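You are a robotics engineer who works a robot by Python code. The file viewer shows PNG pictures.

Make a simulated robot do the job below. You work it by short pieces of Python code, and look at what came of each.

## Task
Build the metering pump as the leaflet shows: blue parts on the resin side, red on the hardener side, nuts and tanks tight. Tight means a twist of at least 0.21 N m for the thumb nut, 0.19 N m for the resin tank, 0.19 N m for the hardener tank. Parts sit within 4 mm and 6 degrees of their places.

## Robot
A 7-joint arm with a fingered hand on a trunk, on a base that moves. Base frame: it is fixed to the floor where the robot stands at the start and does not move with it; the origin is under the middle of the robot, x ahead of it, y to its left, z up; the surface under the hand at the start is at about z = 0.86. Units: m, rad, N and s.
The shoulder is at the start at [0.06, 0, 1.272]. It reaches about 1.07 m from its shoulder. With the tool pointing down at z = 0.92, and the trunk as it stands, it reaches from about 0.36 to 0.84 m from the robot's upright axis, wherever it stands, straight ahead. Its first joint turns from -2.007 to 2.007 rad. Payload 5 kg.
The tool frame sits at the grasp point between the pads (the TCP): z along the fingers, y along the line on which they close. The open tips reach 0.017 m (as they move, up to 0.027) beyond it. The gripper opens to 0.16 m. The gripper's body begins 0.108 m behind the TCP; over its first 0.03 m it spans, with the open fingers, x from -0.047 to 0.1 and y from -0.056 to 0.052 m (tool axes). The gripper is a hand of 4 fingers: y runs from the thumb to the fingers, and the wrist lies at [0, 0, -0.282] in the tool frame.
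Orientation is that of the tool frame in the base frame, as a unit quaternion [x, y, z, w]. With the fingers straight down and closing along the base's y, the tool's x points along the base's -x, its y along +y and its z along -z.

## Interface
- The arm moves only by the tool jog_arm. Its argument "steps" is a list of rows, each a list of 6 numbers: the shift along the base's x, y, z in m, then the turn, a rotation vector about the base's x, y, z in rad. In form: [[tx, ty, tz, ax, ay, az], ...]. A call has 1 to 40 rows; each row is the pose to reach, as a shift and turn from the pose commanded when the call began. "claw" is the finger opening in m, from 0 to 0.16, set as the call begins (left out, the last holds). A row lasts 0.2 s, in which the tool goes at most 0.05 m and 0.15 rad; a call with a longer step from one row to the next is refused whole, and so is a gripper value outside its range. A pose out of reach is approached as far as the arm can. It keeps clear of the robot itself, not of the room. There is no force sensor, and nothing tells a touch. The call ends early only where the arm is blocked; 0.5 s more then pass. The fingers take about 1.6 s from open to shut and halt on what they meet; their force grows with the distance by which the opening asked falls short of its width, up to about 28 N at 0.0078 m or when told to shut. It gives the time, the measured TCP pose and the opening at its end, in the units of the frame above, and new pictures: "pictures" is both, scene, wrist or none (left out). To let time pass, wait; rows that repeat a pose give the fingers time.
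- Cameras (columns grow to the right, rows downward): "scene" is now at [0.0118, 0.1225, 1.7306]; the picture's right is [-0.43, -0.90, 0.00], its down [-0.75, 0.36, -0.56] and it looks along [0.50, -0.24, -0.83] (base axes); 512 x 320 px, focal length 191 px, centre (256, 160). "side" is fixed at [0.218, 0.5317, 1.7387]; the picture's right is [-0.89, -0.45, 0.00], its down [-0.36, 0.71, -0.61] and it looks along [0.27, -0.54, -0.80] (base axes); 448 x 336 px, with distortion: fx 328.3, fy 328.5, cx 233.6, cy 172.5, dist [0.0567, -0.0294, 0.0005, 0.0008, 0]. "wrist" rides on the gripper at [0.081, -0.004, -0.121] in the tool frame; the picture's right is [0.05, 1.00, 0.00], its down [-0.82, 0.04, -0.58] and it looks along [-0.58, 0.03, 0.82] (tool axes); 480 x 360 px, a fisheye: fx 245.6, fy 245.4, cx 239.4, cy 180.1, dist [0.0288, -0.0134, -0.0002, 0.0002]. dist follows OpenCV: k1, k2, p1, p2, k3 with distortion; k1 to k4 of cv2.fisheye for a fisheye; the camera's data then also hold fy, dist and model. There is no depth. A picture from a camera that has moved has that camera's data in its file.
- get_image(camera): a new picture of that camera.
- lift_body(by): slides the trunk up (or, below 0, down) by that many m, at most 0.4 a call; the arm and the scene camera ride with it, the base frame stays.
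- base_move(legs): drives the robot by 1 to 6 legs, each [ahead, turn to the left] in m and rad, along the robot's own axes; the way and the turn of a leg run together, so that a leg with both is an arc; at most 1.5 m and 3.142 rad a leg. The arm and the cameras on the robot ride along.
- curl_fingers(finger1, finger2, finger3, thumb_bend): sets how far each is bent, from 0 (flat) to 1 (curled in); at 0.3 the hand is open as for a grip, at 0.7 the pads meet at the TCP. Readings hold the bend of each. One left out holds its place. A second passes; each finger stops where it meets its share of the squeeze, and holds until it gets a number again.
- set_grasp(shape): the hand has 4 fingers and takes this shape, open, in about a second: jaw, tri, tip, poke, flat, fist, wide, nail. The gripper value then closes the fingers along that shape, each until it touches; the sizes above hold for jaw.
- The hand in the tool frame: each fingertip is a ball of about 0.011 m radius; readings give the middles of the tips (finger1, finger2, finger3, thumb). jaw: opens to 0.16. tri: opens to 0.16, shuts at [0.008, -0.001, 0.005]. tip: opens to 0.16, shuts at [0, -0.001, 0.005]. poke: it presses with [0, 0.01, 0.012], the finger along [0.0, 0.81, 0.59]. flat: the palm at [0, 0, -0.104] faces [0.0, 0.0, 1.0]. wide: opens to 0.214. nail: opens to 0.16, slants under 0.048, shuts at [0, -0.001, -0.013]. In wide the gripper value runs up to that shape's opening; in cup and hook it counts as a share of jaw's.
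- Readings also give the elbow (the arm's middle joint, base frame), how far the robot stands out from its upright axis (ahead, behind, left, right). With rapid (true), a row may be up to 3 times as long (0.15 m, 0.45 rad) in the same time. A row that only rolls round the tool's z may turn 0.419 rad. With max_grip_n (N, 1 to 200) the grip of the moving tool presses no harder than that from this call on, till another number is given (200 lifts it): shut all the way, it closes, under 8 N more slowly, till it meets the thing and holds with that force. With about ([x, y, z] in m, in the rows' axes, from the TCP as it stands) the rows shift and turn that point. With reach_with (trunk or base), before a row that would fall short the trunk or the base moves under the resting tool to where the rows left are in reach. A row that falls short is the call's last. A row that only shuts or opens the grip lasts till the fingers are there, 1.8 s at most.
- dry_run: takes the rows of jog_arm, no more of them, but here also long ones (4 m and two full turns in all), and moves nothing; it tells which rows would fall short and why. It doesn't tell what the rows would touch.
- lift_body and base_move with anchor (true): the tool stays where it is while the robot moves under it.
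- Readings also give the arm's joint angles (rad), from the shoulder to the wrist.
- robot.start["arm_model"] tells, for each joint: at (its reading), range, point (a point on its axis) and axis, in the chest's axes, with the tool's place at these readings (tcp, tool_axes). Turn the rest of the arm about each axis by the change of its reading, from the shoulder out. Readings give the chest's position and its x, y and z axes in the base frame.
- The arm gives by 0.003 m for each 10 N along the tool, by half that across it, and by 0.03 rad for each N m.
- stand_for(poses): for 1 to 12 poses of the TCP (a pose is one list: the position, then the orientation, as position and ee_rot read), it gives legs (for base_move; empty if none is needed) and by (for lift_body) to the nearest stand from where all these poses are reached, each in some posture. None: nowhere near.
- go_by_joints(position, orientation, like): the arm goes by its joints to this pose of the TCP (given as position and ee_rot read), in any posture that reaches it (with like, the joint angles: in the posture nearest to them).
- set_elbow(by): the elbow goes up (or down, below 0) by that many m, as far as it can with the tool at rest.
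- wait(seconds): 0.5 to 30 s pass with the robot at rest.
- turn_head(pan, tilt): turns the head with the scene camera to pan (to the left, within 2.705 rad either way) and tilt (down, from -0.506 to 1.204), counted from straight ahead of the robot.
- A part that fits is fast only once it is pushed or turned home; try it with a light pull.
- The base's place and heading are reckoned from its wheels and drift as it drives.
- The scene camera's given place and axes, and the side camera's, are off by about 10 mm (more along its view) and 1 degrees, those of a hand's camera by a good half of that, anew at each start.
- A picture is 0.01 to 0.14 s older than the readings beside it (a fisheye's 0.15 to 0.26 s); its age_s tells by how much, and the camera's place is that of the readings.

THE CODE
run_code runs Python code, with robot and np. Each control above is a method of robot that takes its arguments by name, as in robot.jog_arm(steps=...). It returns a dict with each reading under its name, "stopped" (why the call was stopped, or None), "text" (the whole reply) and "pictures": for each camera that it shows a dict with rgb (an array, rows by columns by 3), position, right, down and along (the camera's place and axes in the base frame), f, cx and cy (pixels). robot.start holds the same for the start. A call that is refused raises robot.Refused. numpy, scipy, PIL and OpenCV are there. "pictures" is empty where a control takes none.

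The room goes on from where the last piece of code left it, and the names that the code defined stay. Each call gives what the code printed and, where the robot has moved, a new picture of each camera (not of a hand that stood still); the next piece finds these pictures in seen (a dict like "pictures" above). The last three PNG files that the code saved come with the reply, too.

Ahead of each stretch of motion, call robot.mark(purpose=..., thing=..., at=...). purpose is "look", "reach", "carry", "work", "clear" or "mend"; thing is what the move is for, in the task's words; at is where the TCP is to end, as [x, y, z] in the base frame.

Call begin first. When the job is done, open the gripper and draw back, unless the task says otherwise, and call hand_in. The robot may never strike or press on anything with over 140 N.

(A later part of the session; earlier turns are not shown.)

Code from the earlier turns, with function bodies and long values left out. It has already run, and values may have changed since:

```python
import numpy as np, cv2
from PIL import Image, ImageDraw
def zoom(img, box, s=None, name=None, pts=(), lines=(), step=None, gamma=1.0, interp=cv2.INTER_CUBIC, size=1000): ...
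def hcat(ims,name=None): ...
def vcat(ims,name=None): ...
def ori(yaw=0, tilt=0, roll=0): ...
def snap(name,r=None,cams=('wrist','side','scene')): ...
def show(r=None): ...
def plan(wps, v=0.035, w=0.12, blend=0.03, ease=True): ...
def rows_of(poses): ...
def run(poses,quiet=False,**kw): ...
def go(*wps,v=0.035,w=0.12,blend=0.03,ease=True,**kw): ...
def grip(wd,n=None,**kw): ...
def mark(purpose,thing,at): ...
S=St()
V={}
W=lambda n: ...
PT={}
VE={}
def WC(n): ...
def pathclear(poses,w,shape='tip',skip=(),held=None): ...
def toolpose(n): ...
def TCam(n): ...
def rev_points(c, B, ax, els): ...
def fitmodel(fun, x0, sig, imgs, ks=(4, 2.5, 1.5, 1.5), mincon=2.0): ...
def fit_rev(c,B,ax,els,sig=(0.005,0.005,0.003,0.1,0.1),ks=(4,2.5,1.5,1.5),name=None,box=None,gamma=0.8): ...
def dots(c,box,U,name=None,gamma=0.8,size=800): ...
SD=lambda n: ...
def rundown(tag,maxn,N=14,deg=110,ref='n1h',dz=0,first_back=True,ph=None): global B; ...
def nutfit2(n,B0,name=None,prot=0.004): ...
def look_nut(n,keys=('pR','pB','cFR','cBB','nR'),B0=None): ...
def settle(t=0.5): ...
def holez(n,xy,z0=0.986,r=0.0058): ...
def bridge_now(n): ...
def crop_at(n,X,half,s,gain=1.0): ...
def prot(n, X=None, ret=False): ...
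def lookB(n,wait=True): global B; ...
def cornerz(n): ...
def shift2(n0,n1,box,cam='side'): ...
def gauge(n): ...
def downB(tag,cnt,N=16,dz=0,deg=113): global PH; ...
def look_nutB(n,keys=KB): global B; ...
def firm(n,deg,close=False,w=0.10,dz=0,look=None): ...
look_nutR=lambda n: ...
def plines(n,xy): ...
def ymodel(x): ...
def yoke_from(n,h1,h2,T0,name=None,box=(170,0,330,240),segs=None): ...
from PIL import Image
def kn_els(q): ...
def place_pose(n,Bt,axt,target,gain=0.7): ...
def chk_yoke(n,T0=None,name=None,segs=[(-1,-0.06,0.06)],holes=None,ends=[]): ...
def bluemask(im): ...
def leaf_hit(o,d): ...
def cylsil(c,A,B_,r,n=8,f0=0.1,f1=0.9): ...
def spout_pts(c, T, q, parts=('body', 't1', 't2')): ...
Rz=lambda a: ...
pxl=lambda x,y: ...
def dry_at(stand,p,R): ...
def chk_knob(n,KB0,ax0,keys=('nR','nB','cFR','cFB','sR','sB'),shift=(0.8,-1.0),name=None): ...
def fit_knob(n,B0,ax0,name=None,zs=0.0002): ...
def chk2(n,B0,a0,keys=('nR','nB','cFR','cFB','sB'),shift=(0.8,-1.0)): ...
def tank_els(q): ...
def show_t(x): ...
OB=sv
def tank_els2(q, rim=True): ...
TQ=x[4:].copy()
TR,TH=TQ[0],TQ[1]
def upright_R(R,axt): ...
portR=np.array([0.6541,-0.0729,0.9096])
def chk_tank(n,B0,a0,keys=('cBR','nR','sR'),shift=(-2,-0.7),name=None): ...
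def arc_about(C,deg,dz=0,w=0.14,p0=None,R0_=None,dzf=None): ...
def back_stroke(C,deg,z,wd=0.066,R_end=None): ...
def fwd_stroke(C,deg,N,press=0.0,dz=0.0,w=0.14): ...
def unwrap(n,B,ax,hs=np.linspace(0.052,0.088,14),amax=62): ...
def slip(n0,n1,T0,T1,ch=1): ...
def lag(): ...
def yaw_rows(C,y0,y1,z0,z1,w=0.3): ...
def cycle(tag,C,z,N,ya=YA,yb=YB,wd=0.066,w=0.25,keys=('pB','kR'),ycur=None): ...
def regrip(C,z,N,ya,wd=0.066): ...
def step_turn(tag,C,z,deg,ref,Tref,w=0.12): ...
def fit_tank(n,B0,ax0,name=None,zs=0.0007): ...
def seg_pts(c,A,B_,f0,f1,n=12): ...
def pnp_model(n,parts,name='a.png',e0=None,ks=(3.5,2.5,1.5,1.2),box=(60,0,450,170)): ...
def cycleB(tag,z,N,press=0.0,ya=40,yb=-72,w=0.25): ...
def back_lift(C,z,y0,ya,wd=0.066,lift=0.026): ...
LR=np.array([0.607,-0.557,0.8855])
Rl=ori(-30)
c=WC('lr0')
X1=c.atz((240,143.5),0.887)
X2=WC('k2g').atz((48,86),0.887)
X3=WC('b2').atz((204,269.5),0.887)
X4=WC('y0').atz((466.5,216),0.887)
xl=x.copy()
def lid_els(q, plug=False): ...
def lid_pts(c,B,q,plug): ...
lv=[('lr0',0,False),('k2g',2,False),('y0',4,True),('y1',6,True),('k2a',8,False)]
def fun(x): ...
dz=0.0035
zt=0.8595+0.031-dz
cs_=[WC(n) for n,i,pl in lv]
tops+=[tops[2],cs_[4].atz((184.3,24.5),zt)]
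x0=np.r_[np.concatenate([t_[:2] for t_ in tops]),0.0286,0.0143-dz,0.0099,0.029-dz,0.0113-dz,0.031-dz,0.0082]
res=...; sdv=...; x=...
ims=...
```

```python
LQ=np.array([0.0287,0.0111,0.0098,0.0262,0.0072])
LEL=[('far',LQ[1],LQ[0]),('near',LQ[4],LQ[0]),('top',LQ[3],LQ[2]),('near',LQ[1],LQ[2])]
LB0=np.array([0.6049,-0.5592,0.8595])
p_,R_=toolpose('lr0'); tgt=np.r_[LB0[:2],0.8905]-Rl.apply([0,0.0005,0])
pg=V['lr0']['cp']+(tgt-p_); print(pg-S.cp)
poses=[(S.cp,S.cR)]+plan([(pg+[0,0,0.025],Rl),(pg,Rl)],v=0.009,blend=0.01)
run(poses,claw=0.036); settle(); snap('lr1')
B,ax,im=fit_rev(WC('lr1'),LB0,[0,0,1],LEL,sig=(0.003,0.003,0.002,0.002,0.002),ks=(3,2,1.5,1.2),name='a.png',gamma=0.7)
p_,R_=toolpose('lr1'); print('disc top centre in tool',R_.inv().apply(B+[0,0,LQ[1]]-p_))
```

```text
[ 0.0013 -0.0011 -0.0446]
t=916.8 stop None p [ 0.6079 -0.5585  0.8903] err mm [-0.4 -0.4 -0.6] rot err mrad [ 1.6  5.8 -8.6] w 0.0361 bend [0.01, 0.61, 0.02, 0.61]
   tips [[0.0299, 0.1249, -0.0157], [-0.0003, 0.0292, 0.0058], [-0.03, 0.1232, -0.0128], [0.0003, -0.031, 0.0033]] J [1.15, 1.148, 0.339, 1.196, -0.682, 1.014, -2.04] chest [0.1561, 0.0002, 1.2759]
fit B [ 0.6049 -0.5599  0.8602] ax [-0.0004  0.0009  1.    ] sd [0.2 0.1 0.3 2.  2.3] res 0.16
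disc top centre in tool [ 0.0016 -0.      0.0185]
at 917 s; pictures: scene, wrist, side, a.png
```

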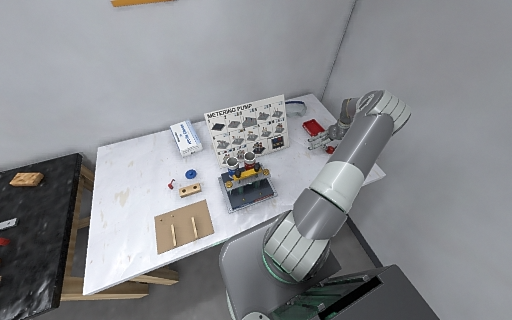

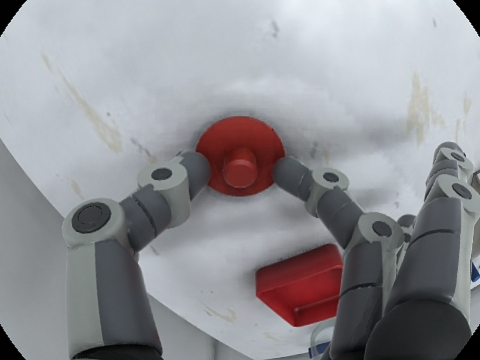

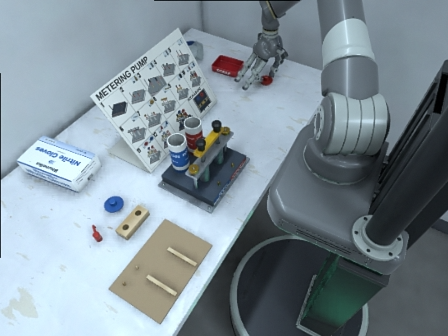

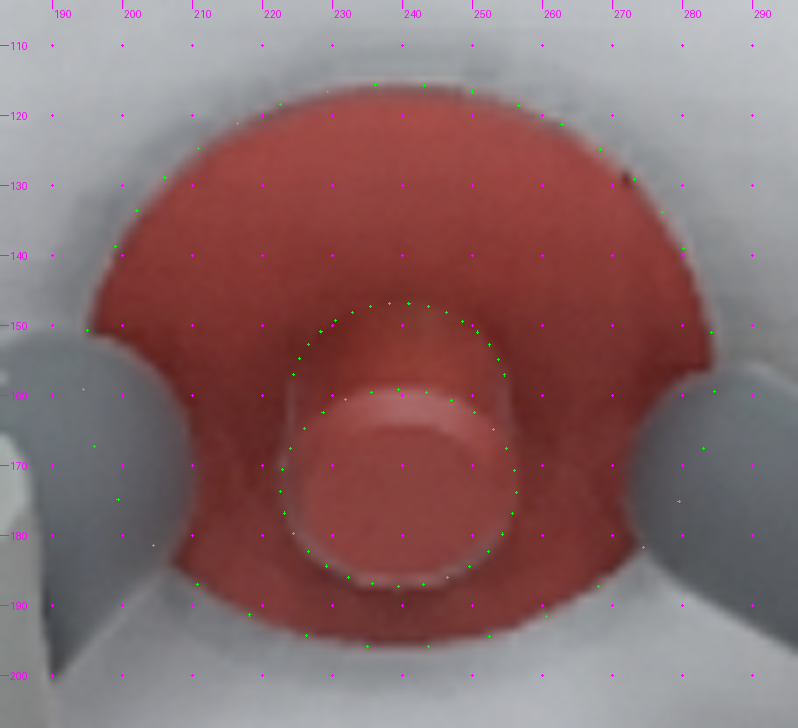

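```python
go((S.cp+Rl.apply([0.0013,-0.0003,0.002]),None))
grip(0.0,15); settle()
mark('carry','red lid',[0.654,-0.073,1.044])
go((S.cp+[0,0,0.02],None),v=0.008); settle(); snap('lr2')
def fit_lid(n,B0,ax0,name=None,zs=0.0015):
    t=TCam(n); ax0=np.array(ax0,float); ax0/=np.linalg.norm(ax0); H0=0.022; G0=B0+ax0*H0
    def mk(x):
        ax=np.r_[x[3:5],-1]; ax/=np.linalg.norm(ax); return x[:3]-ax*H0,ax
    M=None
    def pts(x):
        B,ax=mk(x); U,N=rev_points(t,B,ax,LEL); 
        return [(U[M],N[M])] if M is not None else U
    x0=np.r_[G0,ax0[:2]/abs(ax0[2])]; U=pts(x0); M=~((U[:,1]>150)&(U[:,1]<192)&(abs(U[:,0]-240)>13))
    x,sd_,tg,res=fitmodel(pts,x0,[.003,.003,zs,.1,.1],[t.rgb],ks=(3,2,1.5,1.2,1.2),mincon=1.0)
    B,ax=mk(x); print(n,'pinch',x[:3],'foot',B,'ax',ax,'sd',np.round(sd_*1000,1),'res %.2f'%res)
    if name: dots(t,(185,105,295,210),pts(x)[0][0],name,size=800,gamma=0.7)
    return B,ax
LB,Lax=fit_lid('lr2',np.array([0.0003,0.0005,0.028]),[0,0,-1],'a.png')
```

```text
t=917.8 stop None p [ 0.6057 -0.5574  0.8904] err mm [-1.3  0.3  1.5] rot err mrad [ 0.5  1.9 -8.6] w 0.037 bend [0.01, 0.61, 0.02, 0.61]
   tips [[0.0299, 0.1249, -0.0157], [-0.0006, 0.028, 0.0061], [-0.03, 0.1232, -0.0128], [0.0003, -0.031, 0.0033]] J [1.154, 1.147, 0.339, 1.203, -0.681, 1.005, -2.039] chest [0.1559, 0.0005, 1.276]
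t=918.5 stop None p [ 0.6055 -0.5573  0.8904] err mm [-1.5  0.4  1.5] rot err mrad [ 2.4  1.4 -8.6] w 0.029 bend [0.01, 0.63, 0.03, 0.63]
   tips [[0.0299, 0.1249, -0.0157], [0.0, 0.0242, 0.0066], [-0.0298, 0.1224, -0.0122], [-0.0005, -0.0282, 0.0045]] J [1.154, 1.145, 0.339, 1.203, -0.681, 1.007, -2.04] chest [0.156, 0.0005, 1.2759]
t=920.5 stop None p [ 0.6069 -0.558   0.9095] err mm [-0.1 -0.3  0.6] rot err mrad [ 1.   3.9 -8.6] w 0.0204 bend [0.18, 0.7, 0.19, 0.62]
   tips [[0.0305, 0.1061, -0.0002], [0.0003, 0.0116, 0.005], [-0.0299, 0.1043, 0.0], [0.0001, -0.0289, 0.0051]] J [1.155, 1.114, 0.34, 1.211, -0.681, 1.033, -2.051] chest [0.1561, 0.0003, 1.2759]
lr2 pinch [ 0.0004 -0.0037  0.0064] foot [ 0.0001 -0.0022  0.0284] ax [ 0.0149 -0.0669 -0.9976] sd [ 0.2  0.2  0.4  6.  13.8] res 0.20
at 921 s; pictures: scene, wrist, side, a.png
```

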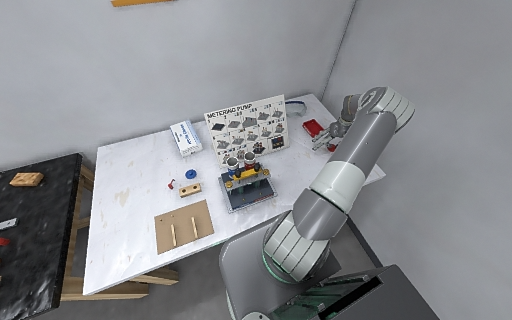

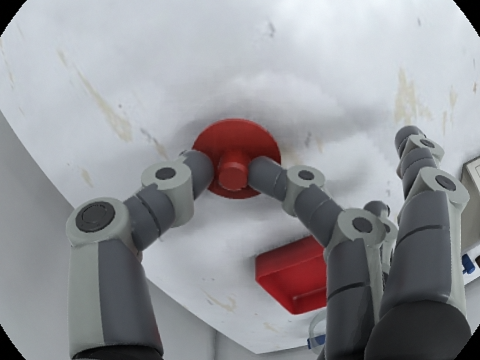

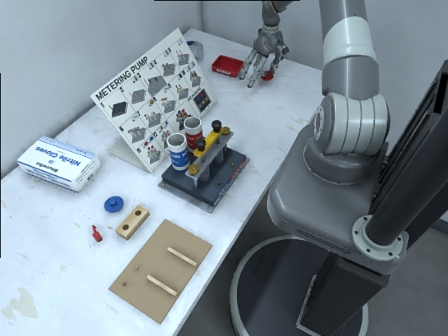

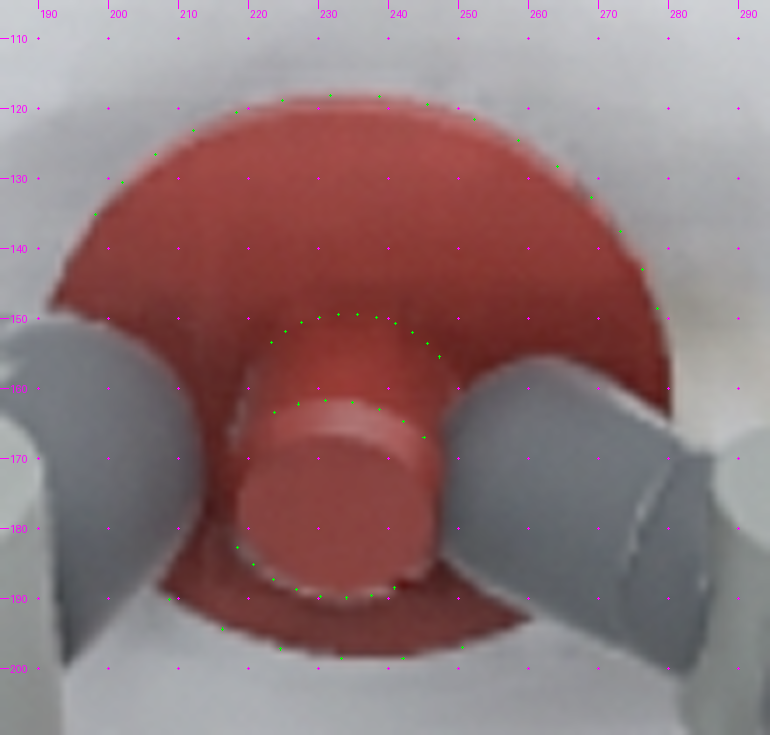

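```python
mark('mend','red lid',np.r_[S.cp[:2],0.8906])
go((np.r_[S.cp[:2],0.8906],None),v=0.008)
grip(0.034); settle(); snap('lr3')
B,ax,im=fit_rev(WC('lr3'),LB0+[0,-0.002,0],[0,0,1],LEL,sig=(0.003,0.003,0.002,0.002,0.002),ks=(4,2,1.5,1.2),name='a.png',gamma=0.7)
p_,R_=toolpose('lr3'); print('disc top centre in tool',R_.inv().apply(B+[0,0,LQ[1]]-p_))
```

```text
t=922.3 stop None p [ 0.6058 -0.5587  0.8906] err mm [-1.2 -1.   0. ] rot err mrad [ 1.   3.9 -8.6] w 0.02 bend [0.26, 0.7, 0.27, 0.62]
   tips [[0.0293, 0.0962, 0.0043], [0.0003, 0.0116, 0.005], [-0.0299, 0.0958, 0.0052], [0.0001, -0.0289, 0.0051]] J [1.15, 1.145, 0.335, 1.201, -0.679, 1.009, -2.04] chest [0.1561, 0.0002, 1.2759]
t=923.8 stop None p [ 0.6058 -0.5587  0.8908] err mm [-1.2 -1.   0.2] rot err mrad [ 1.   3.9 -8.6] w 0.0336 bend [0.02, 0.62, 0.03, 0.62]
   tips [[0.029, 0.123, -0.0137], [0.0006, 0.0271, 0.0066], [-0.0302, 0.1238, -0.0136], [-0.0003, -0.0301, 0.0049]] J [1.15, 1.145, 0.335, 1.201, -0.679, 1.007, -2.04] chest [0.1561, 0.0002, 1.2759]
fit B [ 0.6032 -0.5623  0.8611] ax [-0.0011  0.0009  1.    ] sd [0.2 0.1 0.3 2.5 2.3] res 0.17
disc top centre in tool [ 0.0005 -0.0037  0.0182]
at 924 s; pictures: scene, wrist, side, a.png
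```

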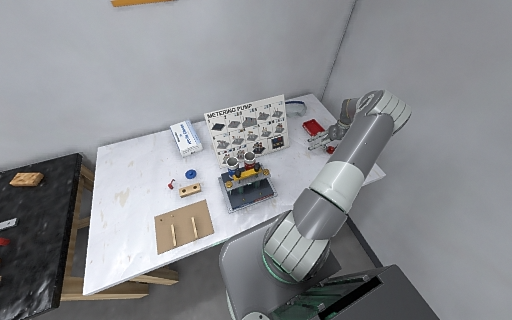

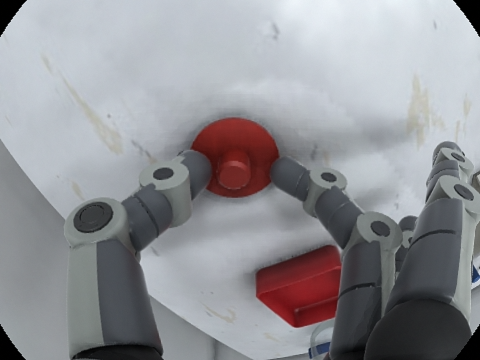

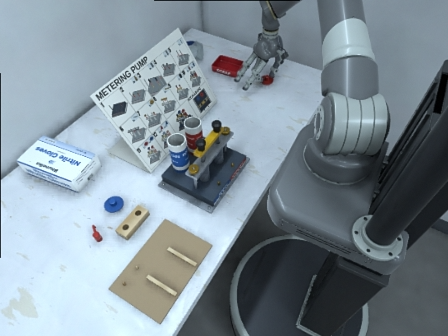

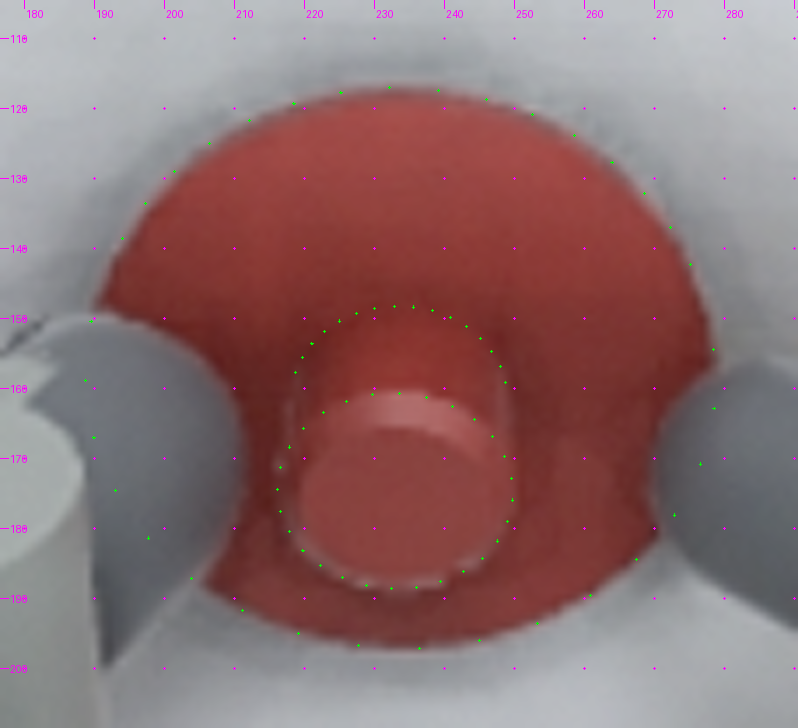

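```python
go((S.cp+Rl.apply([0.0003,-0.004,-0.001]),None),v=0.003)
grip(0.0,15); settle(); snap('lr4'); show()
LB,Lax=fit_lid('lr4',np.array([0.0003,0.0005,0.030]),[0,0,-1],'a.png')
```

```text
t=925.0 stop None p [ 0.6029 -0.5603  0.8916] err mm [-1.8  0.7  0. ] rot err mrad [ 1.   3.9 -8.6] w 0.0336 bend [0.01, 0.62, 0.02, 0.62]
   tips [[0.0302, 0.1247, -0.015], [0.0006, 0.0271, 0.0066], [-0.0297, 0.1238, -0.0145], [-0.0003, -0.0301, 0.0049]] J [1.157, 1.145, 0.335, 1.199, -0.679, 1.012, -2.049] chest [0.1561, 0.0002, 1.2759]
t=926.7 stop None p [ 0.6031 -0.5605  0.8917] err mm [-1.6  0.5  0.1] rot err mrad [ 1.   3.9 -8.6] w 0.0163 bend [0.14, 0.66, 0.15, 0.67]
   tips [[0.0305, 0.1111, -0.004], [0.0002, 0.0189, 0.0066], [-0.0304, 0.109, -0.004], [-0.0002, -0.018, 0.004]] J [1.155, 1.145, 0.335, 1.197, -0.679, 1.012, -2.049] chest [0.1561, 0.0002, 1.2759]
t=927.2 stop None p [ 0.6031 -0.5605  0.8918] err mm [-1.6  0.5  0.2] rot err mrad [ 1.   3.9 -8.6] w 0.0163 bend [0.23, 0.66, 0.23, 0.67]
   tips [[0.03, 0.0988, 0.0032], [0.0002, 0.0189, 0.0066], [-0.0296, 0.1, 0.0021], [-0.0002, -0.018, 0.004]] J [1.155, 1.145, 0.335, 1.197, -0.679, 1.012, -2.049] chest [0.1561, 0.0002, 1.2759]
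lr4 pinch [-0.0007  0.0025  0.0079] foot [-0.0009  0.0021  0.0299] ax [ 0.0081  0.0163 -0.9998] sd [ 0.2  0.2  0.4  5.8 14.3] res 0.20
at 927 s; pictures: scene, wrist, side, a.png
```

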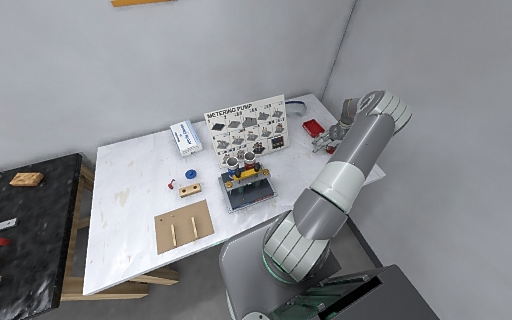

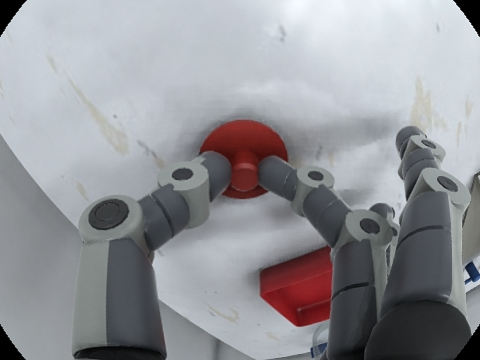

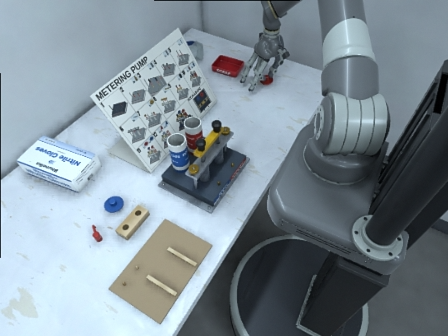

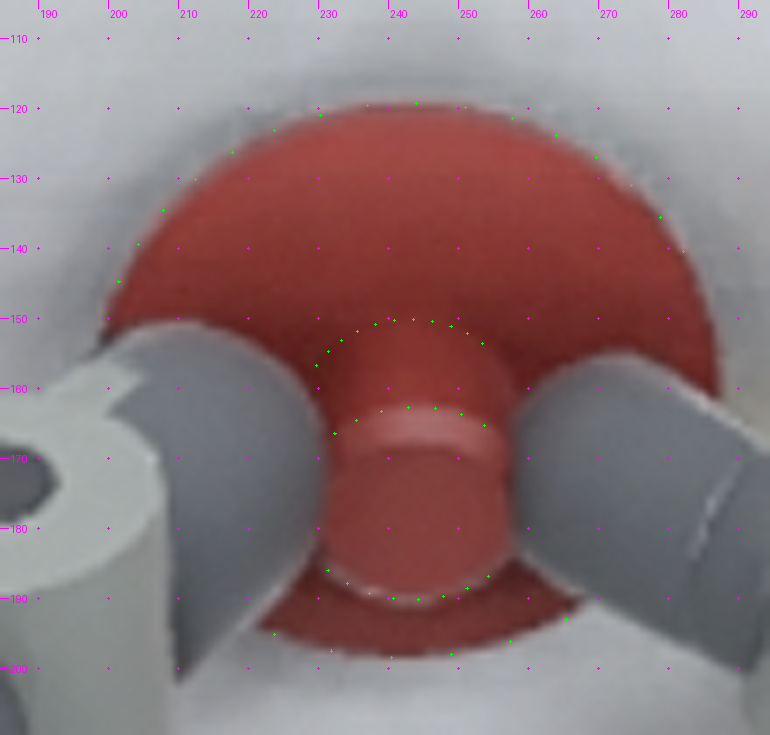

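```python
mark('carry','red lid',[0.654,-0.073,1.046])
go((S.cp+[0,0,0.015],None),v=0.008); settle(); snap('lr5')
LB,Lax=fit_lid('lr5',LB,Lax,'a.png')
OB.pop('lidR',None); OB.pop('lidRk',None)
if LB[2]<0.0315 and np.hypot(*Lax[:2])<0.08:
    Rlp=upright_R(ori(-58),Lax)
    ph=np.r_[portR[:2],1.0232+0.012]-Rlp.apply(LB)+np.array([0.002,0.001,0.001])
    held=np.array([np.r_[LB+Lax*0.005+[0.024*np.cos(a),0.024*np.sin(a),0],0.005] for a in np.linspace(0,2*np.pi,12,endpoint=False)])
    wps=[(S.cp+[0.0,0.02,0.07],ori(-33)),(np.array([0.648,-0.22,1.09]),ori(-55)),(ph+[0,-0.02,0.018],Rlp),(ph,Rlp)]
    poses=plan(wps,v=0.036,w=0.1,blend=0.03); print(pathclear(poses,0.02,'tip',held=held,skip=('table',)))
    r=robot.dry_run(steps=rows_of(poses)); print(r['text'][:100])
```

```text
t=928.5 stop None p [ 0.6027 -0.5615  0.9058] err mm [-2.  -0.5 -0.8] rot err mrad [ 1.   3.9 -8.6] w 0.0159 bend [0.25, 0.66, 0.27, 0.67]
   tips [[0.029, 0.0957, 0.0049], [0.0002, 0.0189, 0.0066], [-0.0302, 0.0934, 0.0053], [-0.0002, -0.018, 0.004]] J [1.159, 1.119, 0.337, 1.206, -0.677, 1.031, -2.058] chest [0.1561, 0.0002, 1.2759]
lr5 pinch [-0.0008  0.0031  0.0078] foot [-0.0008  0.0019  0.0298] ax [ 0.0027  0.0543 -0.9985] sd [ 0.2  0.2  0.4  7.9 17.8] res 0.33
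tankRi/held@17 11 tankBi/held@17 32 knobR/th@17 38 knobRt/th@17 39 yoke/th_tip@17 49 of 18 rows
every row is in reach
fingertips at the last pose, as now bent (base frame): [[0.716, 0.002, 1.067],
at 929 s; pictures: scene, wrist, side, a.png
```

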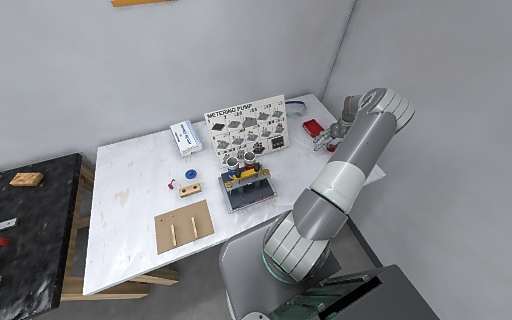

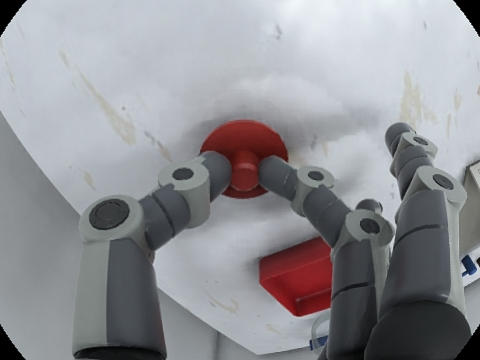

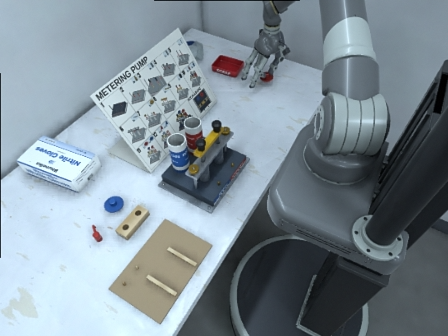

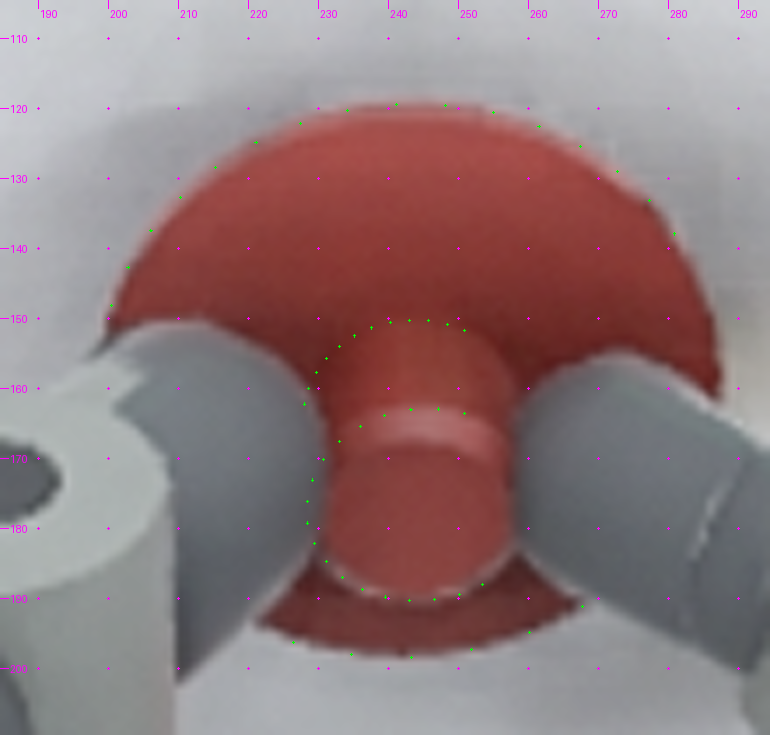

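```python
Lax=np.array([0.005,0.03,-1]); Lax/=np.linalg.norm(Lax); LB=np.array([-0.0008,0.0021,0.0298])
Rlp=upright_R(ori(-58),Lax)
ph=np.r_[portR[:2],1.0232+0.012]-Rlp.apply(LB)+np.array([0.002,0.001,0.001])
wps=[(S.cp+[0.0,0.02,0.07],ori(-33)),(np.array([0.648,-0.22,1.09]),ori(-55)),(ph+[0,-0.02,0.018],Rlp),(ph,Rlp)]
go(*wps,v=0.036,w=0.1,blend=0.03); settle(); snap('lr6')
def fit_lid(n,B0,ax0,name=None,zs=0.0007):
    t=TCam(n); ax0=np.array(ax0,float); ax0/=np.linalg.norm(ax0); H0=0.022; G0=B0+ax0*H0
    def mk(x):
        ax=np.r_[x[3:5],-1]; ax/=np.linalg.norm(ax); return x[:3]-ax*H0,ax
    M=None
    def pts(x):
        B,ax=mk(x); U,N=rev_points(t,B,ax,[('far',LQ[1],LQ[0]),('near',LQ[4],LQ[0]),('top',LQ[3],LQ[2]),('near',LQ[1],LQ[2]),('top',LQ[4]+0.001,LQ[0])])
        return [(U[M],N[M])] if M is not None else U
    x0=np.r_[G0,ax0[:2]/abs(ax0[2])]; U=pts(x0); uc=t.proj(G0)[0]; M=~((U[:,1]>149)&(U[:,1]<194)&(abs(U[:,0]-uc)>10))
    M[-28:]&=(U[-28:,1]>135)&(U[-28:,1]<155)
    x,sd_,tg,res=fitmodel(pts,x0,[.003,.003,zs,.05,.03],[t.rgb],ks=(2.5,1.5,1.2,1.2),mincon=1.0)
    B,ax=mk(x); print(n,'pinch',x[:3],'foot',B,'ax',ax,'sd',np.round(sd_*1000,1),'res %.2f'%res)
    if name: dots(t,(185,105,295,210),pts(x)[0][0],name,size=800,gamma=0.7)
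    return B,ax
LB,Lax=fit_lid('lr6',LB,Lax,'b.png')
Image.fromarray(W('lr6').rgb).resize((960,720),Image.LANCZOS).save('a.png')
```

```text
t=933.2 stop None p [ 0.6519 -0.0734  1.0666] err mm [-1.3 -0.5  0.7] rot err mrad [ 4.2  4.8 -4.3] w 0.0157 bend [0.25, 0.66, 0.27, 0.67]
   tips [[0.029, 0.0957, 0.0049], [0.0002, 0.0189, 0.0066], [-0.0302, 0.0934, 0.0053], [-0.0002, -0.018, 0.004]] J [0.611, 0.358, 0.48, 2.143, -0.424, 0.785, -0.744] chest [0.1561, 0.0005, 1.2757]
lr6 pinch [-0.0007  0.0026  0.0078] foot [-0.0009  0.0024  0.0298] ax [ 0.0075  0.0082 -0.9999] sd [ 0.2  0.2  0.4  5.8 16.5] res 0.20
at 934 s; pictures: scene, wrist, side, b.png, a.png
```

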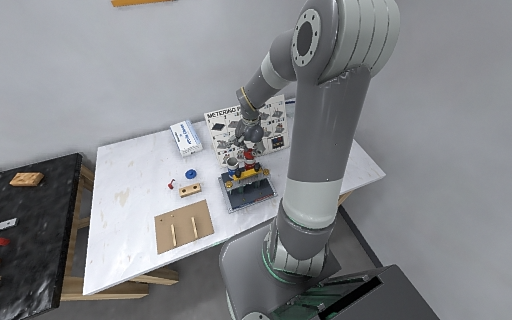

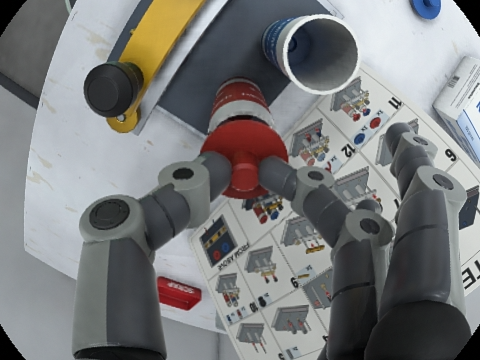

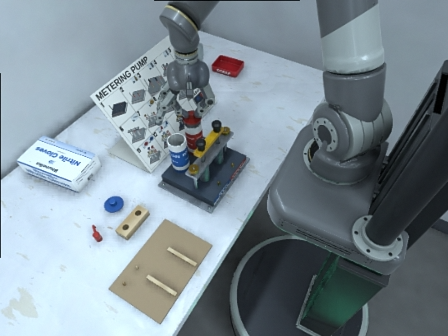

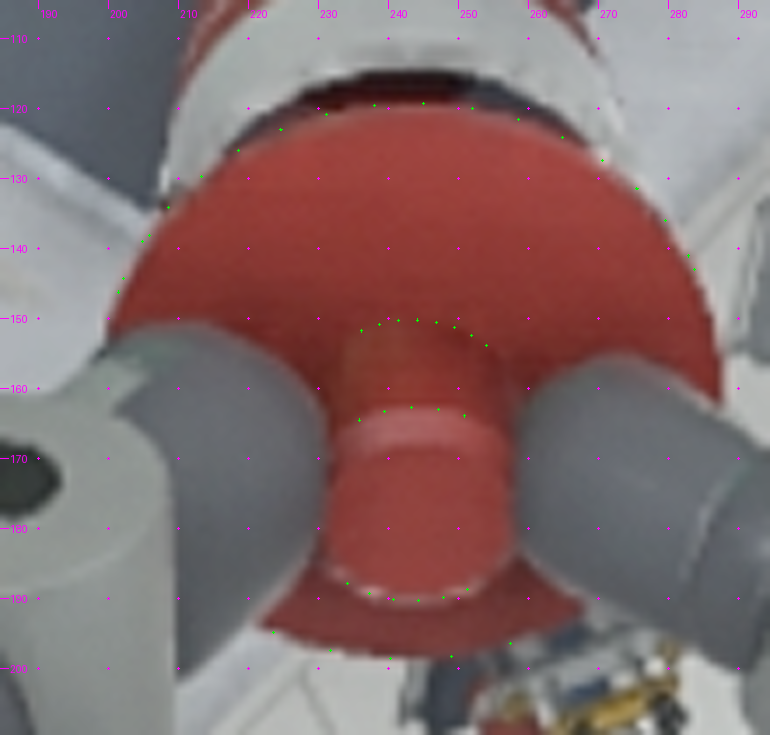

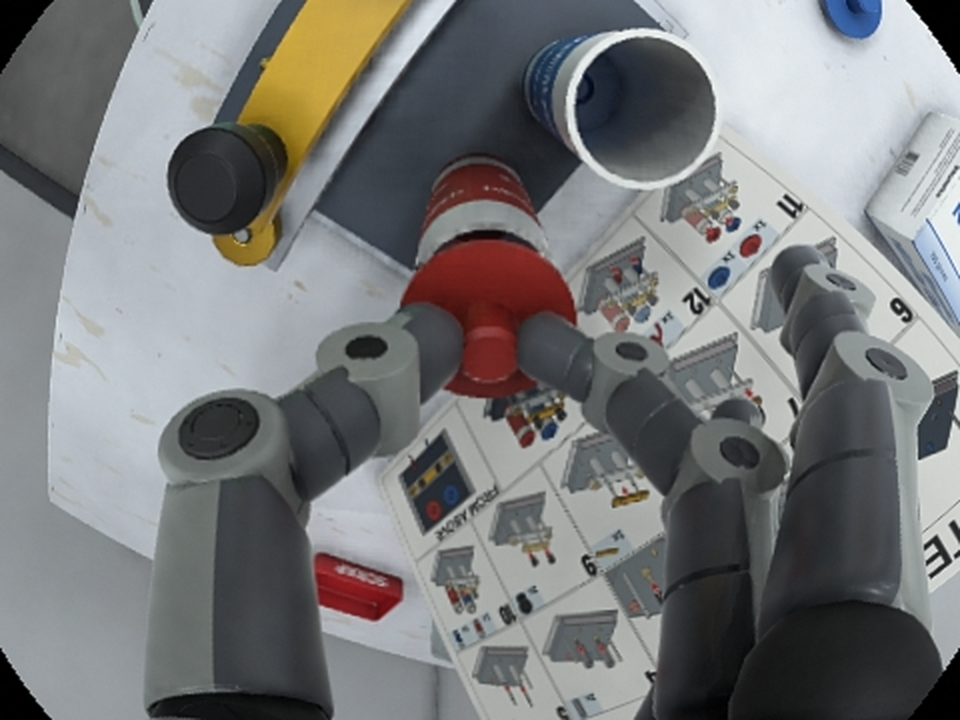

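```python
tR=np.array([0.6541,-0.0727,0.8992]); tB=np.array([0.6591,0.0111,0.8992])
def ring(c,B,h,r,f=0.6,n=14):
    v=c.pos-B; a0=np.arctan2(v[1],v[0]); a=a0+np.linspace(-f,f,n); u=np.stack([np.cos(a),np.sin(a),0*a],1); P=B+[0,0,h]+r*u; Tn=np.cross([0,0,1],u)
    U=c.proj(P); T=c.proj(P+Tn*1e-4)-U; T/=np.linalg.norm(T,axis=1)[:,None]; return U,np.stack([T[:,1],-T[:,0]],1)
def under(B,rim=True): return [lambda c:ring(c,B,TQ[5],TR,1.0),lambda c:ring(c,B,TQ[4],TR,1.0),lambda c:rev_points(c,B,[0,0,1],[('side',0.035,0.09,TR)])]+([lambda c:ring(c,B,TH,TQ[2],0.7)] if rim else [])
partsLR=under(tR)+[lambda c:rev_points(c,tB,[0,0,1],[('top',TH,TQ[2]),('near',TQ[5],TR),('near',TQ[4],TR)]),lambda c:seg_pts(c,PT['cBR'],PT['cFR'],0.28,0.52),lambda c:seg_pts(c,PT['cBR'],PT['cBB'],0.42,0.55,6)]
e=pnp_model('lr6',partsLR,box=(130,0,380,150))
p_,R_=toolpose('lr6'); print('lid foot world',p_+R_.apply(LB),'axis',R_.apply(Lax),'mouth',tR+[0,0,TH])
```

```text
pnp lr6 [-0.5  0.5 -0.3 -0.3 -0.   0.3] sd [0.1 0.1 0.2 1.  1.1 1.1] res 0.09
  true tcp [ 0.6513 -0.075   1.0646] true-cmd mm [-1.9 -2.  -1.4] rot mrad [ 4.2  5.7 -3.8]
lid foot world [ 0.6544 -0.0737  1.0349] axis [-0.0141 -0.0136  0.9998] mouth [ 0.6541 -0.0727  1.0232]
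at 934 s; pictures: a.png
```

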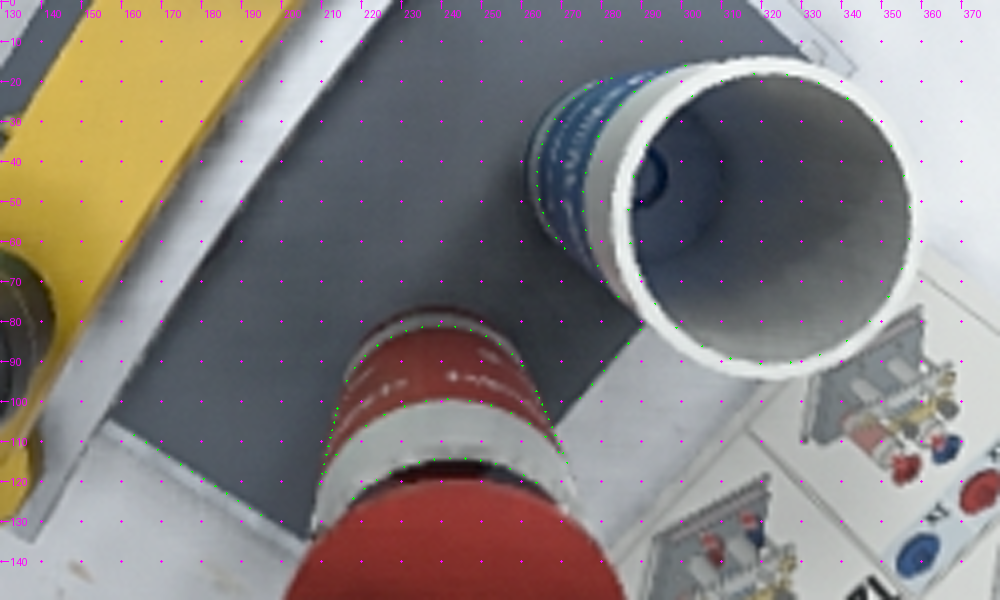

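```python
p1,R1=place_pose('lr6',LB,Lax,np.r_[tR[:2],1.0248],gain=0.6); print((p1-S.cp)*1000)
go((p1,R1),v=0.004); settle(); snap('lr7')
LB,Lax=fit_lid('lr7',LB,Lax)
partsLR=under(tR,False)+partsLR[4:]
e=pnp_model('lr7',partsLR,box=(130,0,380,150),e0=VE['lr6'])
p_,R_=toolpose('lr7'); print('lid foot world',p_+R_.apply(LB),'axis',R_.apply(Lax),'mouth',tR+[0,0,TH])
```

```text
[ -0.0115   1.2807 -10.0608]
t=934.8 stop None p [ 0.6508 -0.0717  1.0556] err mm [-2.4 -0.  -0.3] rot err mrad [ 5.4  0.2 -5.4] w 0.0157 bend [0.25, 0.66, 0.27, 0.67]
   tips [[0.029, 0.0957, 0.0049], [0.0002, 0.0189, 0.0066], [-0.0302, 0.0934, 0.0053], [-0.0002, -0.018, 0.004]] J [0.588, 0.377, 0.466, 2.149, -0.443, 0.763, -0.709] chest [0.156, 0.0003, 1.2757]
lr7 pinch [-0.0008  0.0026  0.0078] foot [-0.001   0.0025  0.0298] ax [ 0.0098  0.0039 -0.9999] sd [ 0.2  0.2  0.4  6.2 14.5] res 0.22
pnp lr7 [-0.8 -0.2 -1.1 -1.7 -0.5  1.7] sd [0.1 0.1 0.2 1.2 1.1 1.3] res 0.12
  true tcp [ 0.6502 -0.0731  1.0547] true-cmd mm [-3.  -1.5 -1.2] rot mrad [ 4.6  0.5 -3.4]
lid foot world [ 0.6533 -0.0722  1.0249] axis [-0.0157 -0.0061  0.9999] mouth [ 0.6541 -0.0727  1.0232]
at 935 s; pictures: scene, wrist, side, a.png
```

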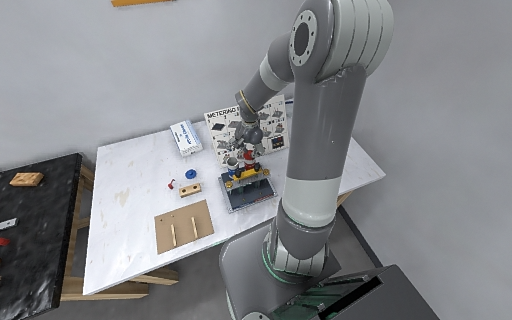

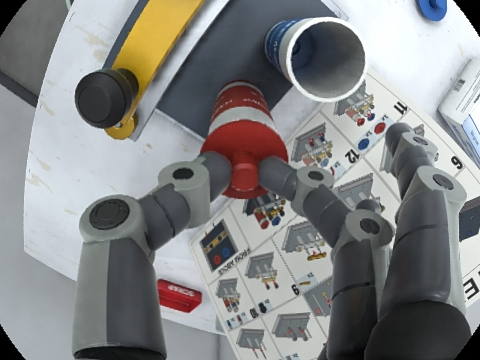

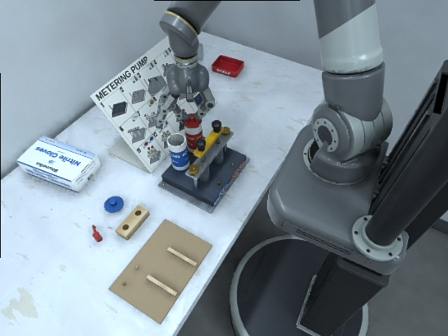

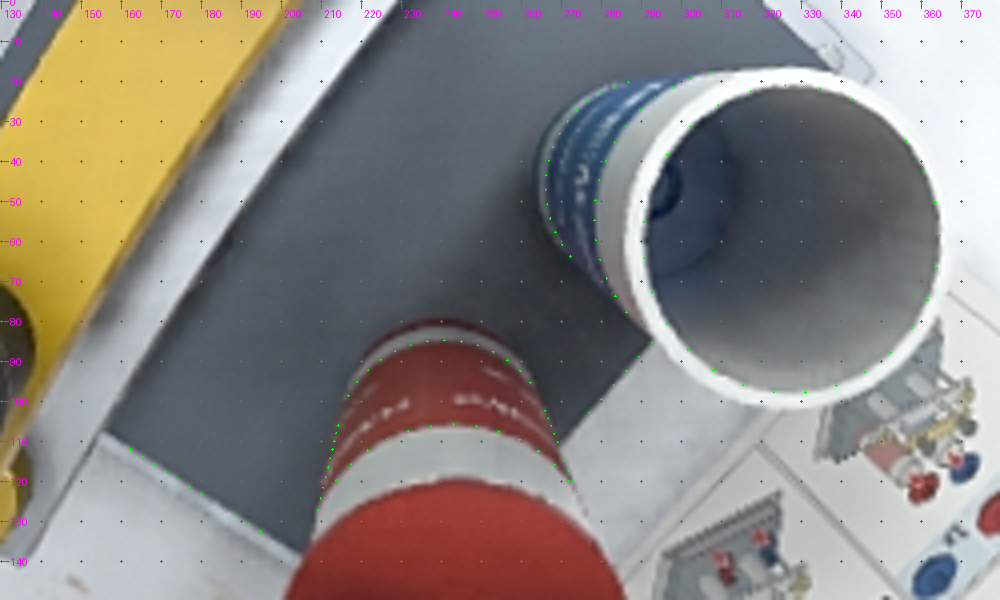

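```python
mark('work','red lid',S.cp+[0,0,-0.01])
d=np.array([0.0008,-0.0004,0])
go((S.cp+d+[0,0,-0.0005],None),(S.cp+d+[0,0,-0.0095],None),v=0.0025,blend=0.001); settle(); snap('lr8')
LB,Lax=fit_lid('lr8',LB,Lax,'b.png',zs=0.0015)
e=pnp_model('lr8',partsLR,box=(130,0,380,150),e0=VE['lr7'],name=None)
p_,R_=toolpose('lr8'); print('lid foot world',p_+R_.apply(LB),'axis',R_.apply(Lax),'seat z',0.8992+TH-LQ[4])
zoom(SD('lr8'),(165,95,215,150),14,'a.png')
```

```text
t=936.8 stop None p [ 0.652  -0.0729  1.0474] err mm [-2.  -0.8  1. ] rot err mrad [ 3.6  1.1 -5.4] w 0.0157 bend [0.26, 0.66, 0.27, 0.67]
   tips [[0.0303, 0.0947, 0.0039], [0.0002, 0.0189, 0.0066], [-0.0302, 0.0934, 0.0053], [-0.0002, -0.018, 0.004]] J [0.578, 0.398, 0.456, 2.147, -0.454, 0.744, -0.689] chest [0.1558, 0.0006, 1.2758]
lr8 pinch [-0.0007  0.0025  0.0076] foot [-0.001   0.0025  0.0296] ax [ 0.0116  0.0016 -0.9999] sd [ 0.2  0.2  0.4  6.5 15.5] res 0.16
pnp lr8 [-0.  -1.  -0.5 -1.2 -0.2  1.3] sd [0.1 0.1 0.2 1.1 1.1 1.2] res 0.13
  true tcp [ 0.6516 -0.0735  1.0464] true-cmd mm [-2.4 -1.4  0. ] rot mrad [ 2.9  1.9 -4.7]
lid foot world [ 0.6546 -0.0725  1.0168] axis [-0.0172 -0.0042  0.9998] seat z 1.0160213081918115
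at 937 s; pictures: scene, wrist, side, b.png, a.png
```

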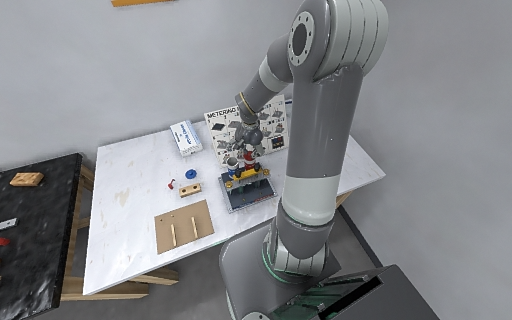

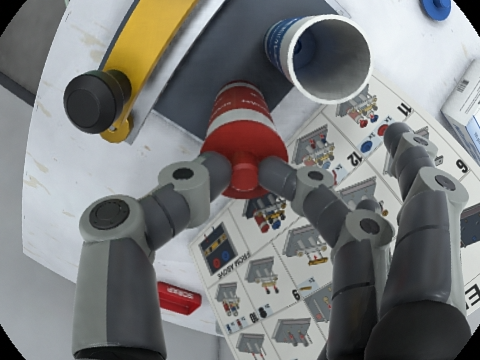

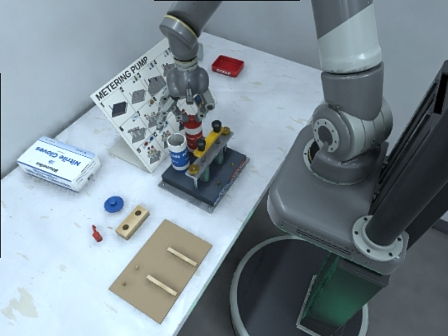

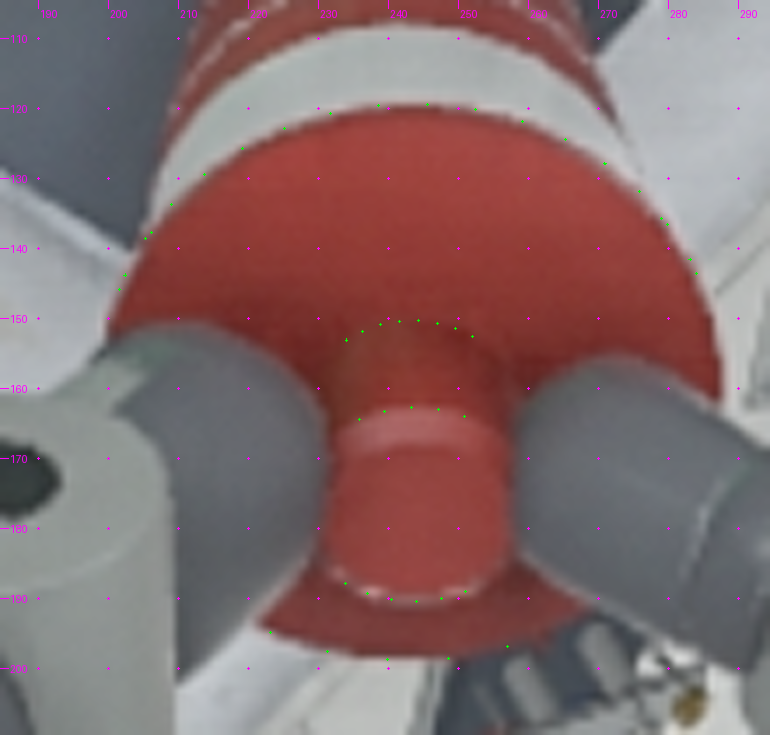

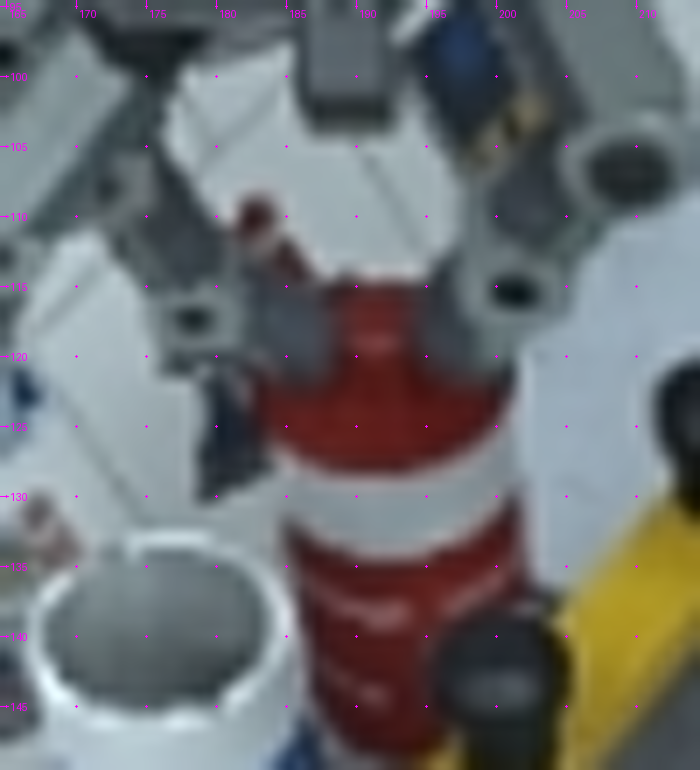

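```python
zc=S.cp[2]
go((S.cp+[0,0,-0.006],None),v=0.003,max_grip_n=22); settle(); snap('lr9')
def chk_lid(n,parts,e0,LB,Lax):
    b,a=fit_lid(n,LB,Lax,None,zs=0.002); pnp_model(n,parts,e0=e0,name=None)
    p_,R_=toolpose(n); print('lid foot world',p_+R_.apply(b),'axis',R_.apply(a)); return b,a
LB,Lax=chk_lid('lr9',partsLR,VE['lr8'],LB,Lax)
go((np.r_[S.cp[:2],zc+0.0025],None),v=0.004); settle(); snap('lr10')
LB,Lax=chk_lid('lr10',partsLR,VE['lr8'],LB,Lax)
hcat([zoom(SD(n),(175,105,210,140),10,step=0) for n in('lr8','lr9','lr10')],'a.png')
print(shift2('lr9','lr10',(186,124,198,131)))
```

```text
t=938.3 stop None p [ 0.6525 -0.0723  1.0476] err mm [-1.5 -0.2  7.2] rot err mrad [-0.7  5.8 -7.1] w 0.0161 bend [0.27, 0.66, 0.27, 0.67]
   tips [[0.0299, 0.0937, 0.0047], [0.0002, 0.0189, 0.0066], [-0.0302, 0.0934, 0.0053], [0.0001, -0.0176, 0.0032]] J [0.571, 0.401, 0.45, 2.145, -0.459, 0.745, -0.684] chest [0.1554, -0.0003, 1.2753]
lr9 pinch [-0.0009  0.0031  0.0075] foot [-0.0011  0.0028  0.0295] ax [ 0.0123  0.0129 -0.9998] sd [ 0.2  0.2  0.4  6.4 14.6] res 0.16
pnp lr9 [-0.3 -0.5 -0.9  0.3 -1.1  1.7] sd [0.1 0.1 0.2 1.1 1.1 1.3] res 0.11
  true tcp [ 0.6513 -0.0738  1.0456] true-cmd mm [-2.7 -1.7  5.3] rot mrad [-0.4  4.2 -4.5]
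lid foot world [ 0.6546 -0.0729  1.0162] axis [-0.0057  0.0057  1.    ]
t=939.9 stop None p [ 0.6513 -0.0717  1.0473] err mm [-2.7  0.4 -1.6] rot err mrad [ 1.9  2.1 -7.1] w 0.0159 bend [0.27, 0.66, 0.27, 0.67]
   tips [[0.0299, 0.0937, 0.0047], [0.0002, 0.0183, 0.0056], [-0.0302, 0.0934, 0.0053], [-0.0002, -0.0183, 0.0036]] J [0.579, 0.394, 0.457, 2.149, -0.45, 0.745, -0.696] chest [0.1581, 0.0006, 1.2745]
lr10 pinch [-0.0009  0.0026  0.0077] foot [-0.001   0.0025  0.0297] ax [ 0.0064  0.0017 -1.    ] sd [ 0.2  0.2  0.4  6.3 15.2] res 0.16
pnp lr10 [-0.3 -0.2 -0.6 -0.2  1.3 -0. ] sd [0.1 0.1 0.2 1.1 1.1 1.3] res 0.11
  true tcp [ 0.6513 -0.0738  1.0473] true-cmd mm [-2.7 -1.8 -1.5] rot mrad [ 4.8  1.3 -3.9]
lid foot world [ 0.6543 -0.0729  1.0177] axis [-0.015  -0.0105  0.9998]
[ 1.    0.12 -0.31]
at 940 s; pictures: scene, wrist, side, a.png
```

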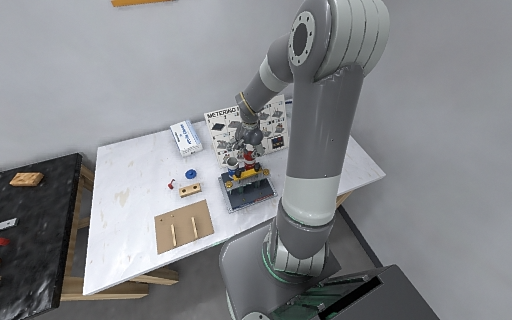

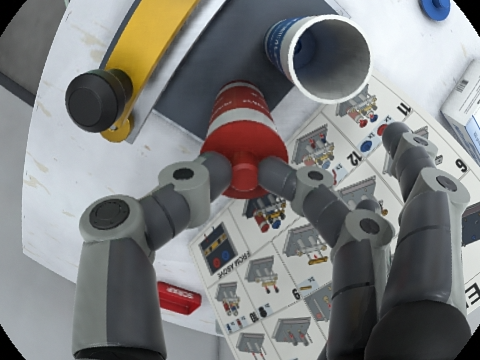

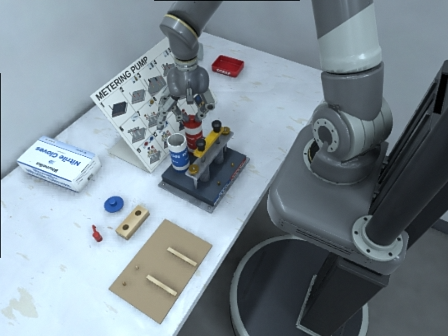

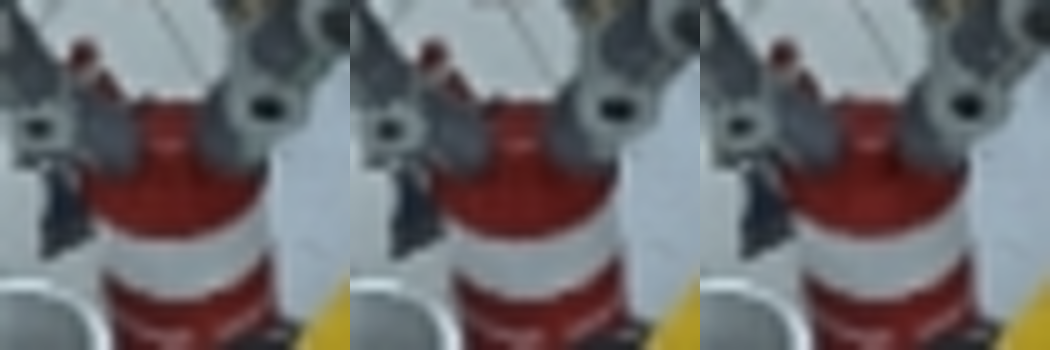

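```python
_,c0,RL,hL=OB['leaflet']
def leafview(n,y0,y1,z0,z1,res=0.00025,off=0.0):
    c=WC(n); ys=np.arange(y0,y1,-res); zs=np.arange(z0,z1,-res)
    X=c0+RL[:,0]*off+RL[:,1]*ys[None,:,None]+RL[:,2]*zs[:,None,None]
    uv=c.proj(X).astype(np.float32); im=Image.fromarray(cv2.remap(c.rgb,uv[...,0],uv[...,1],cv2.INTER_CUBIC)); ImageDraw.Draw(im).text((3,3),n,fill=(255,0,255)); return im
hcat([leafview(n,0.225,0.03,0.03,-0.16,0.0003) for n in('lr10','r12')],'a.png')
hcat([leafview(n,0.05,-0.22,0.04,-0.16,0.00035) for n in('r6','b3')],'b.png')
```

```text
at 940 s; pictures: a.png, b.png
```

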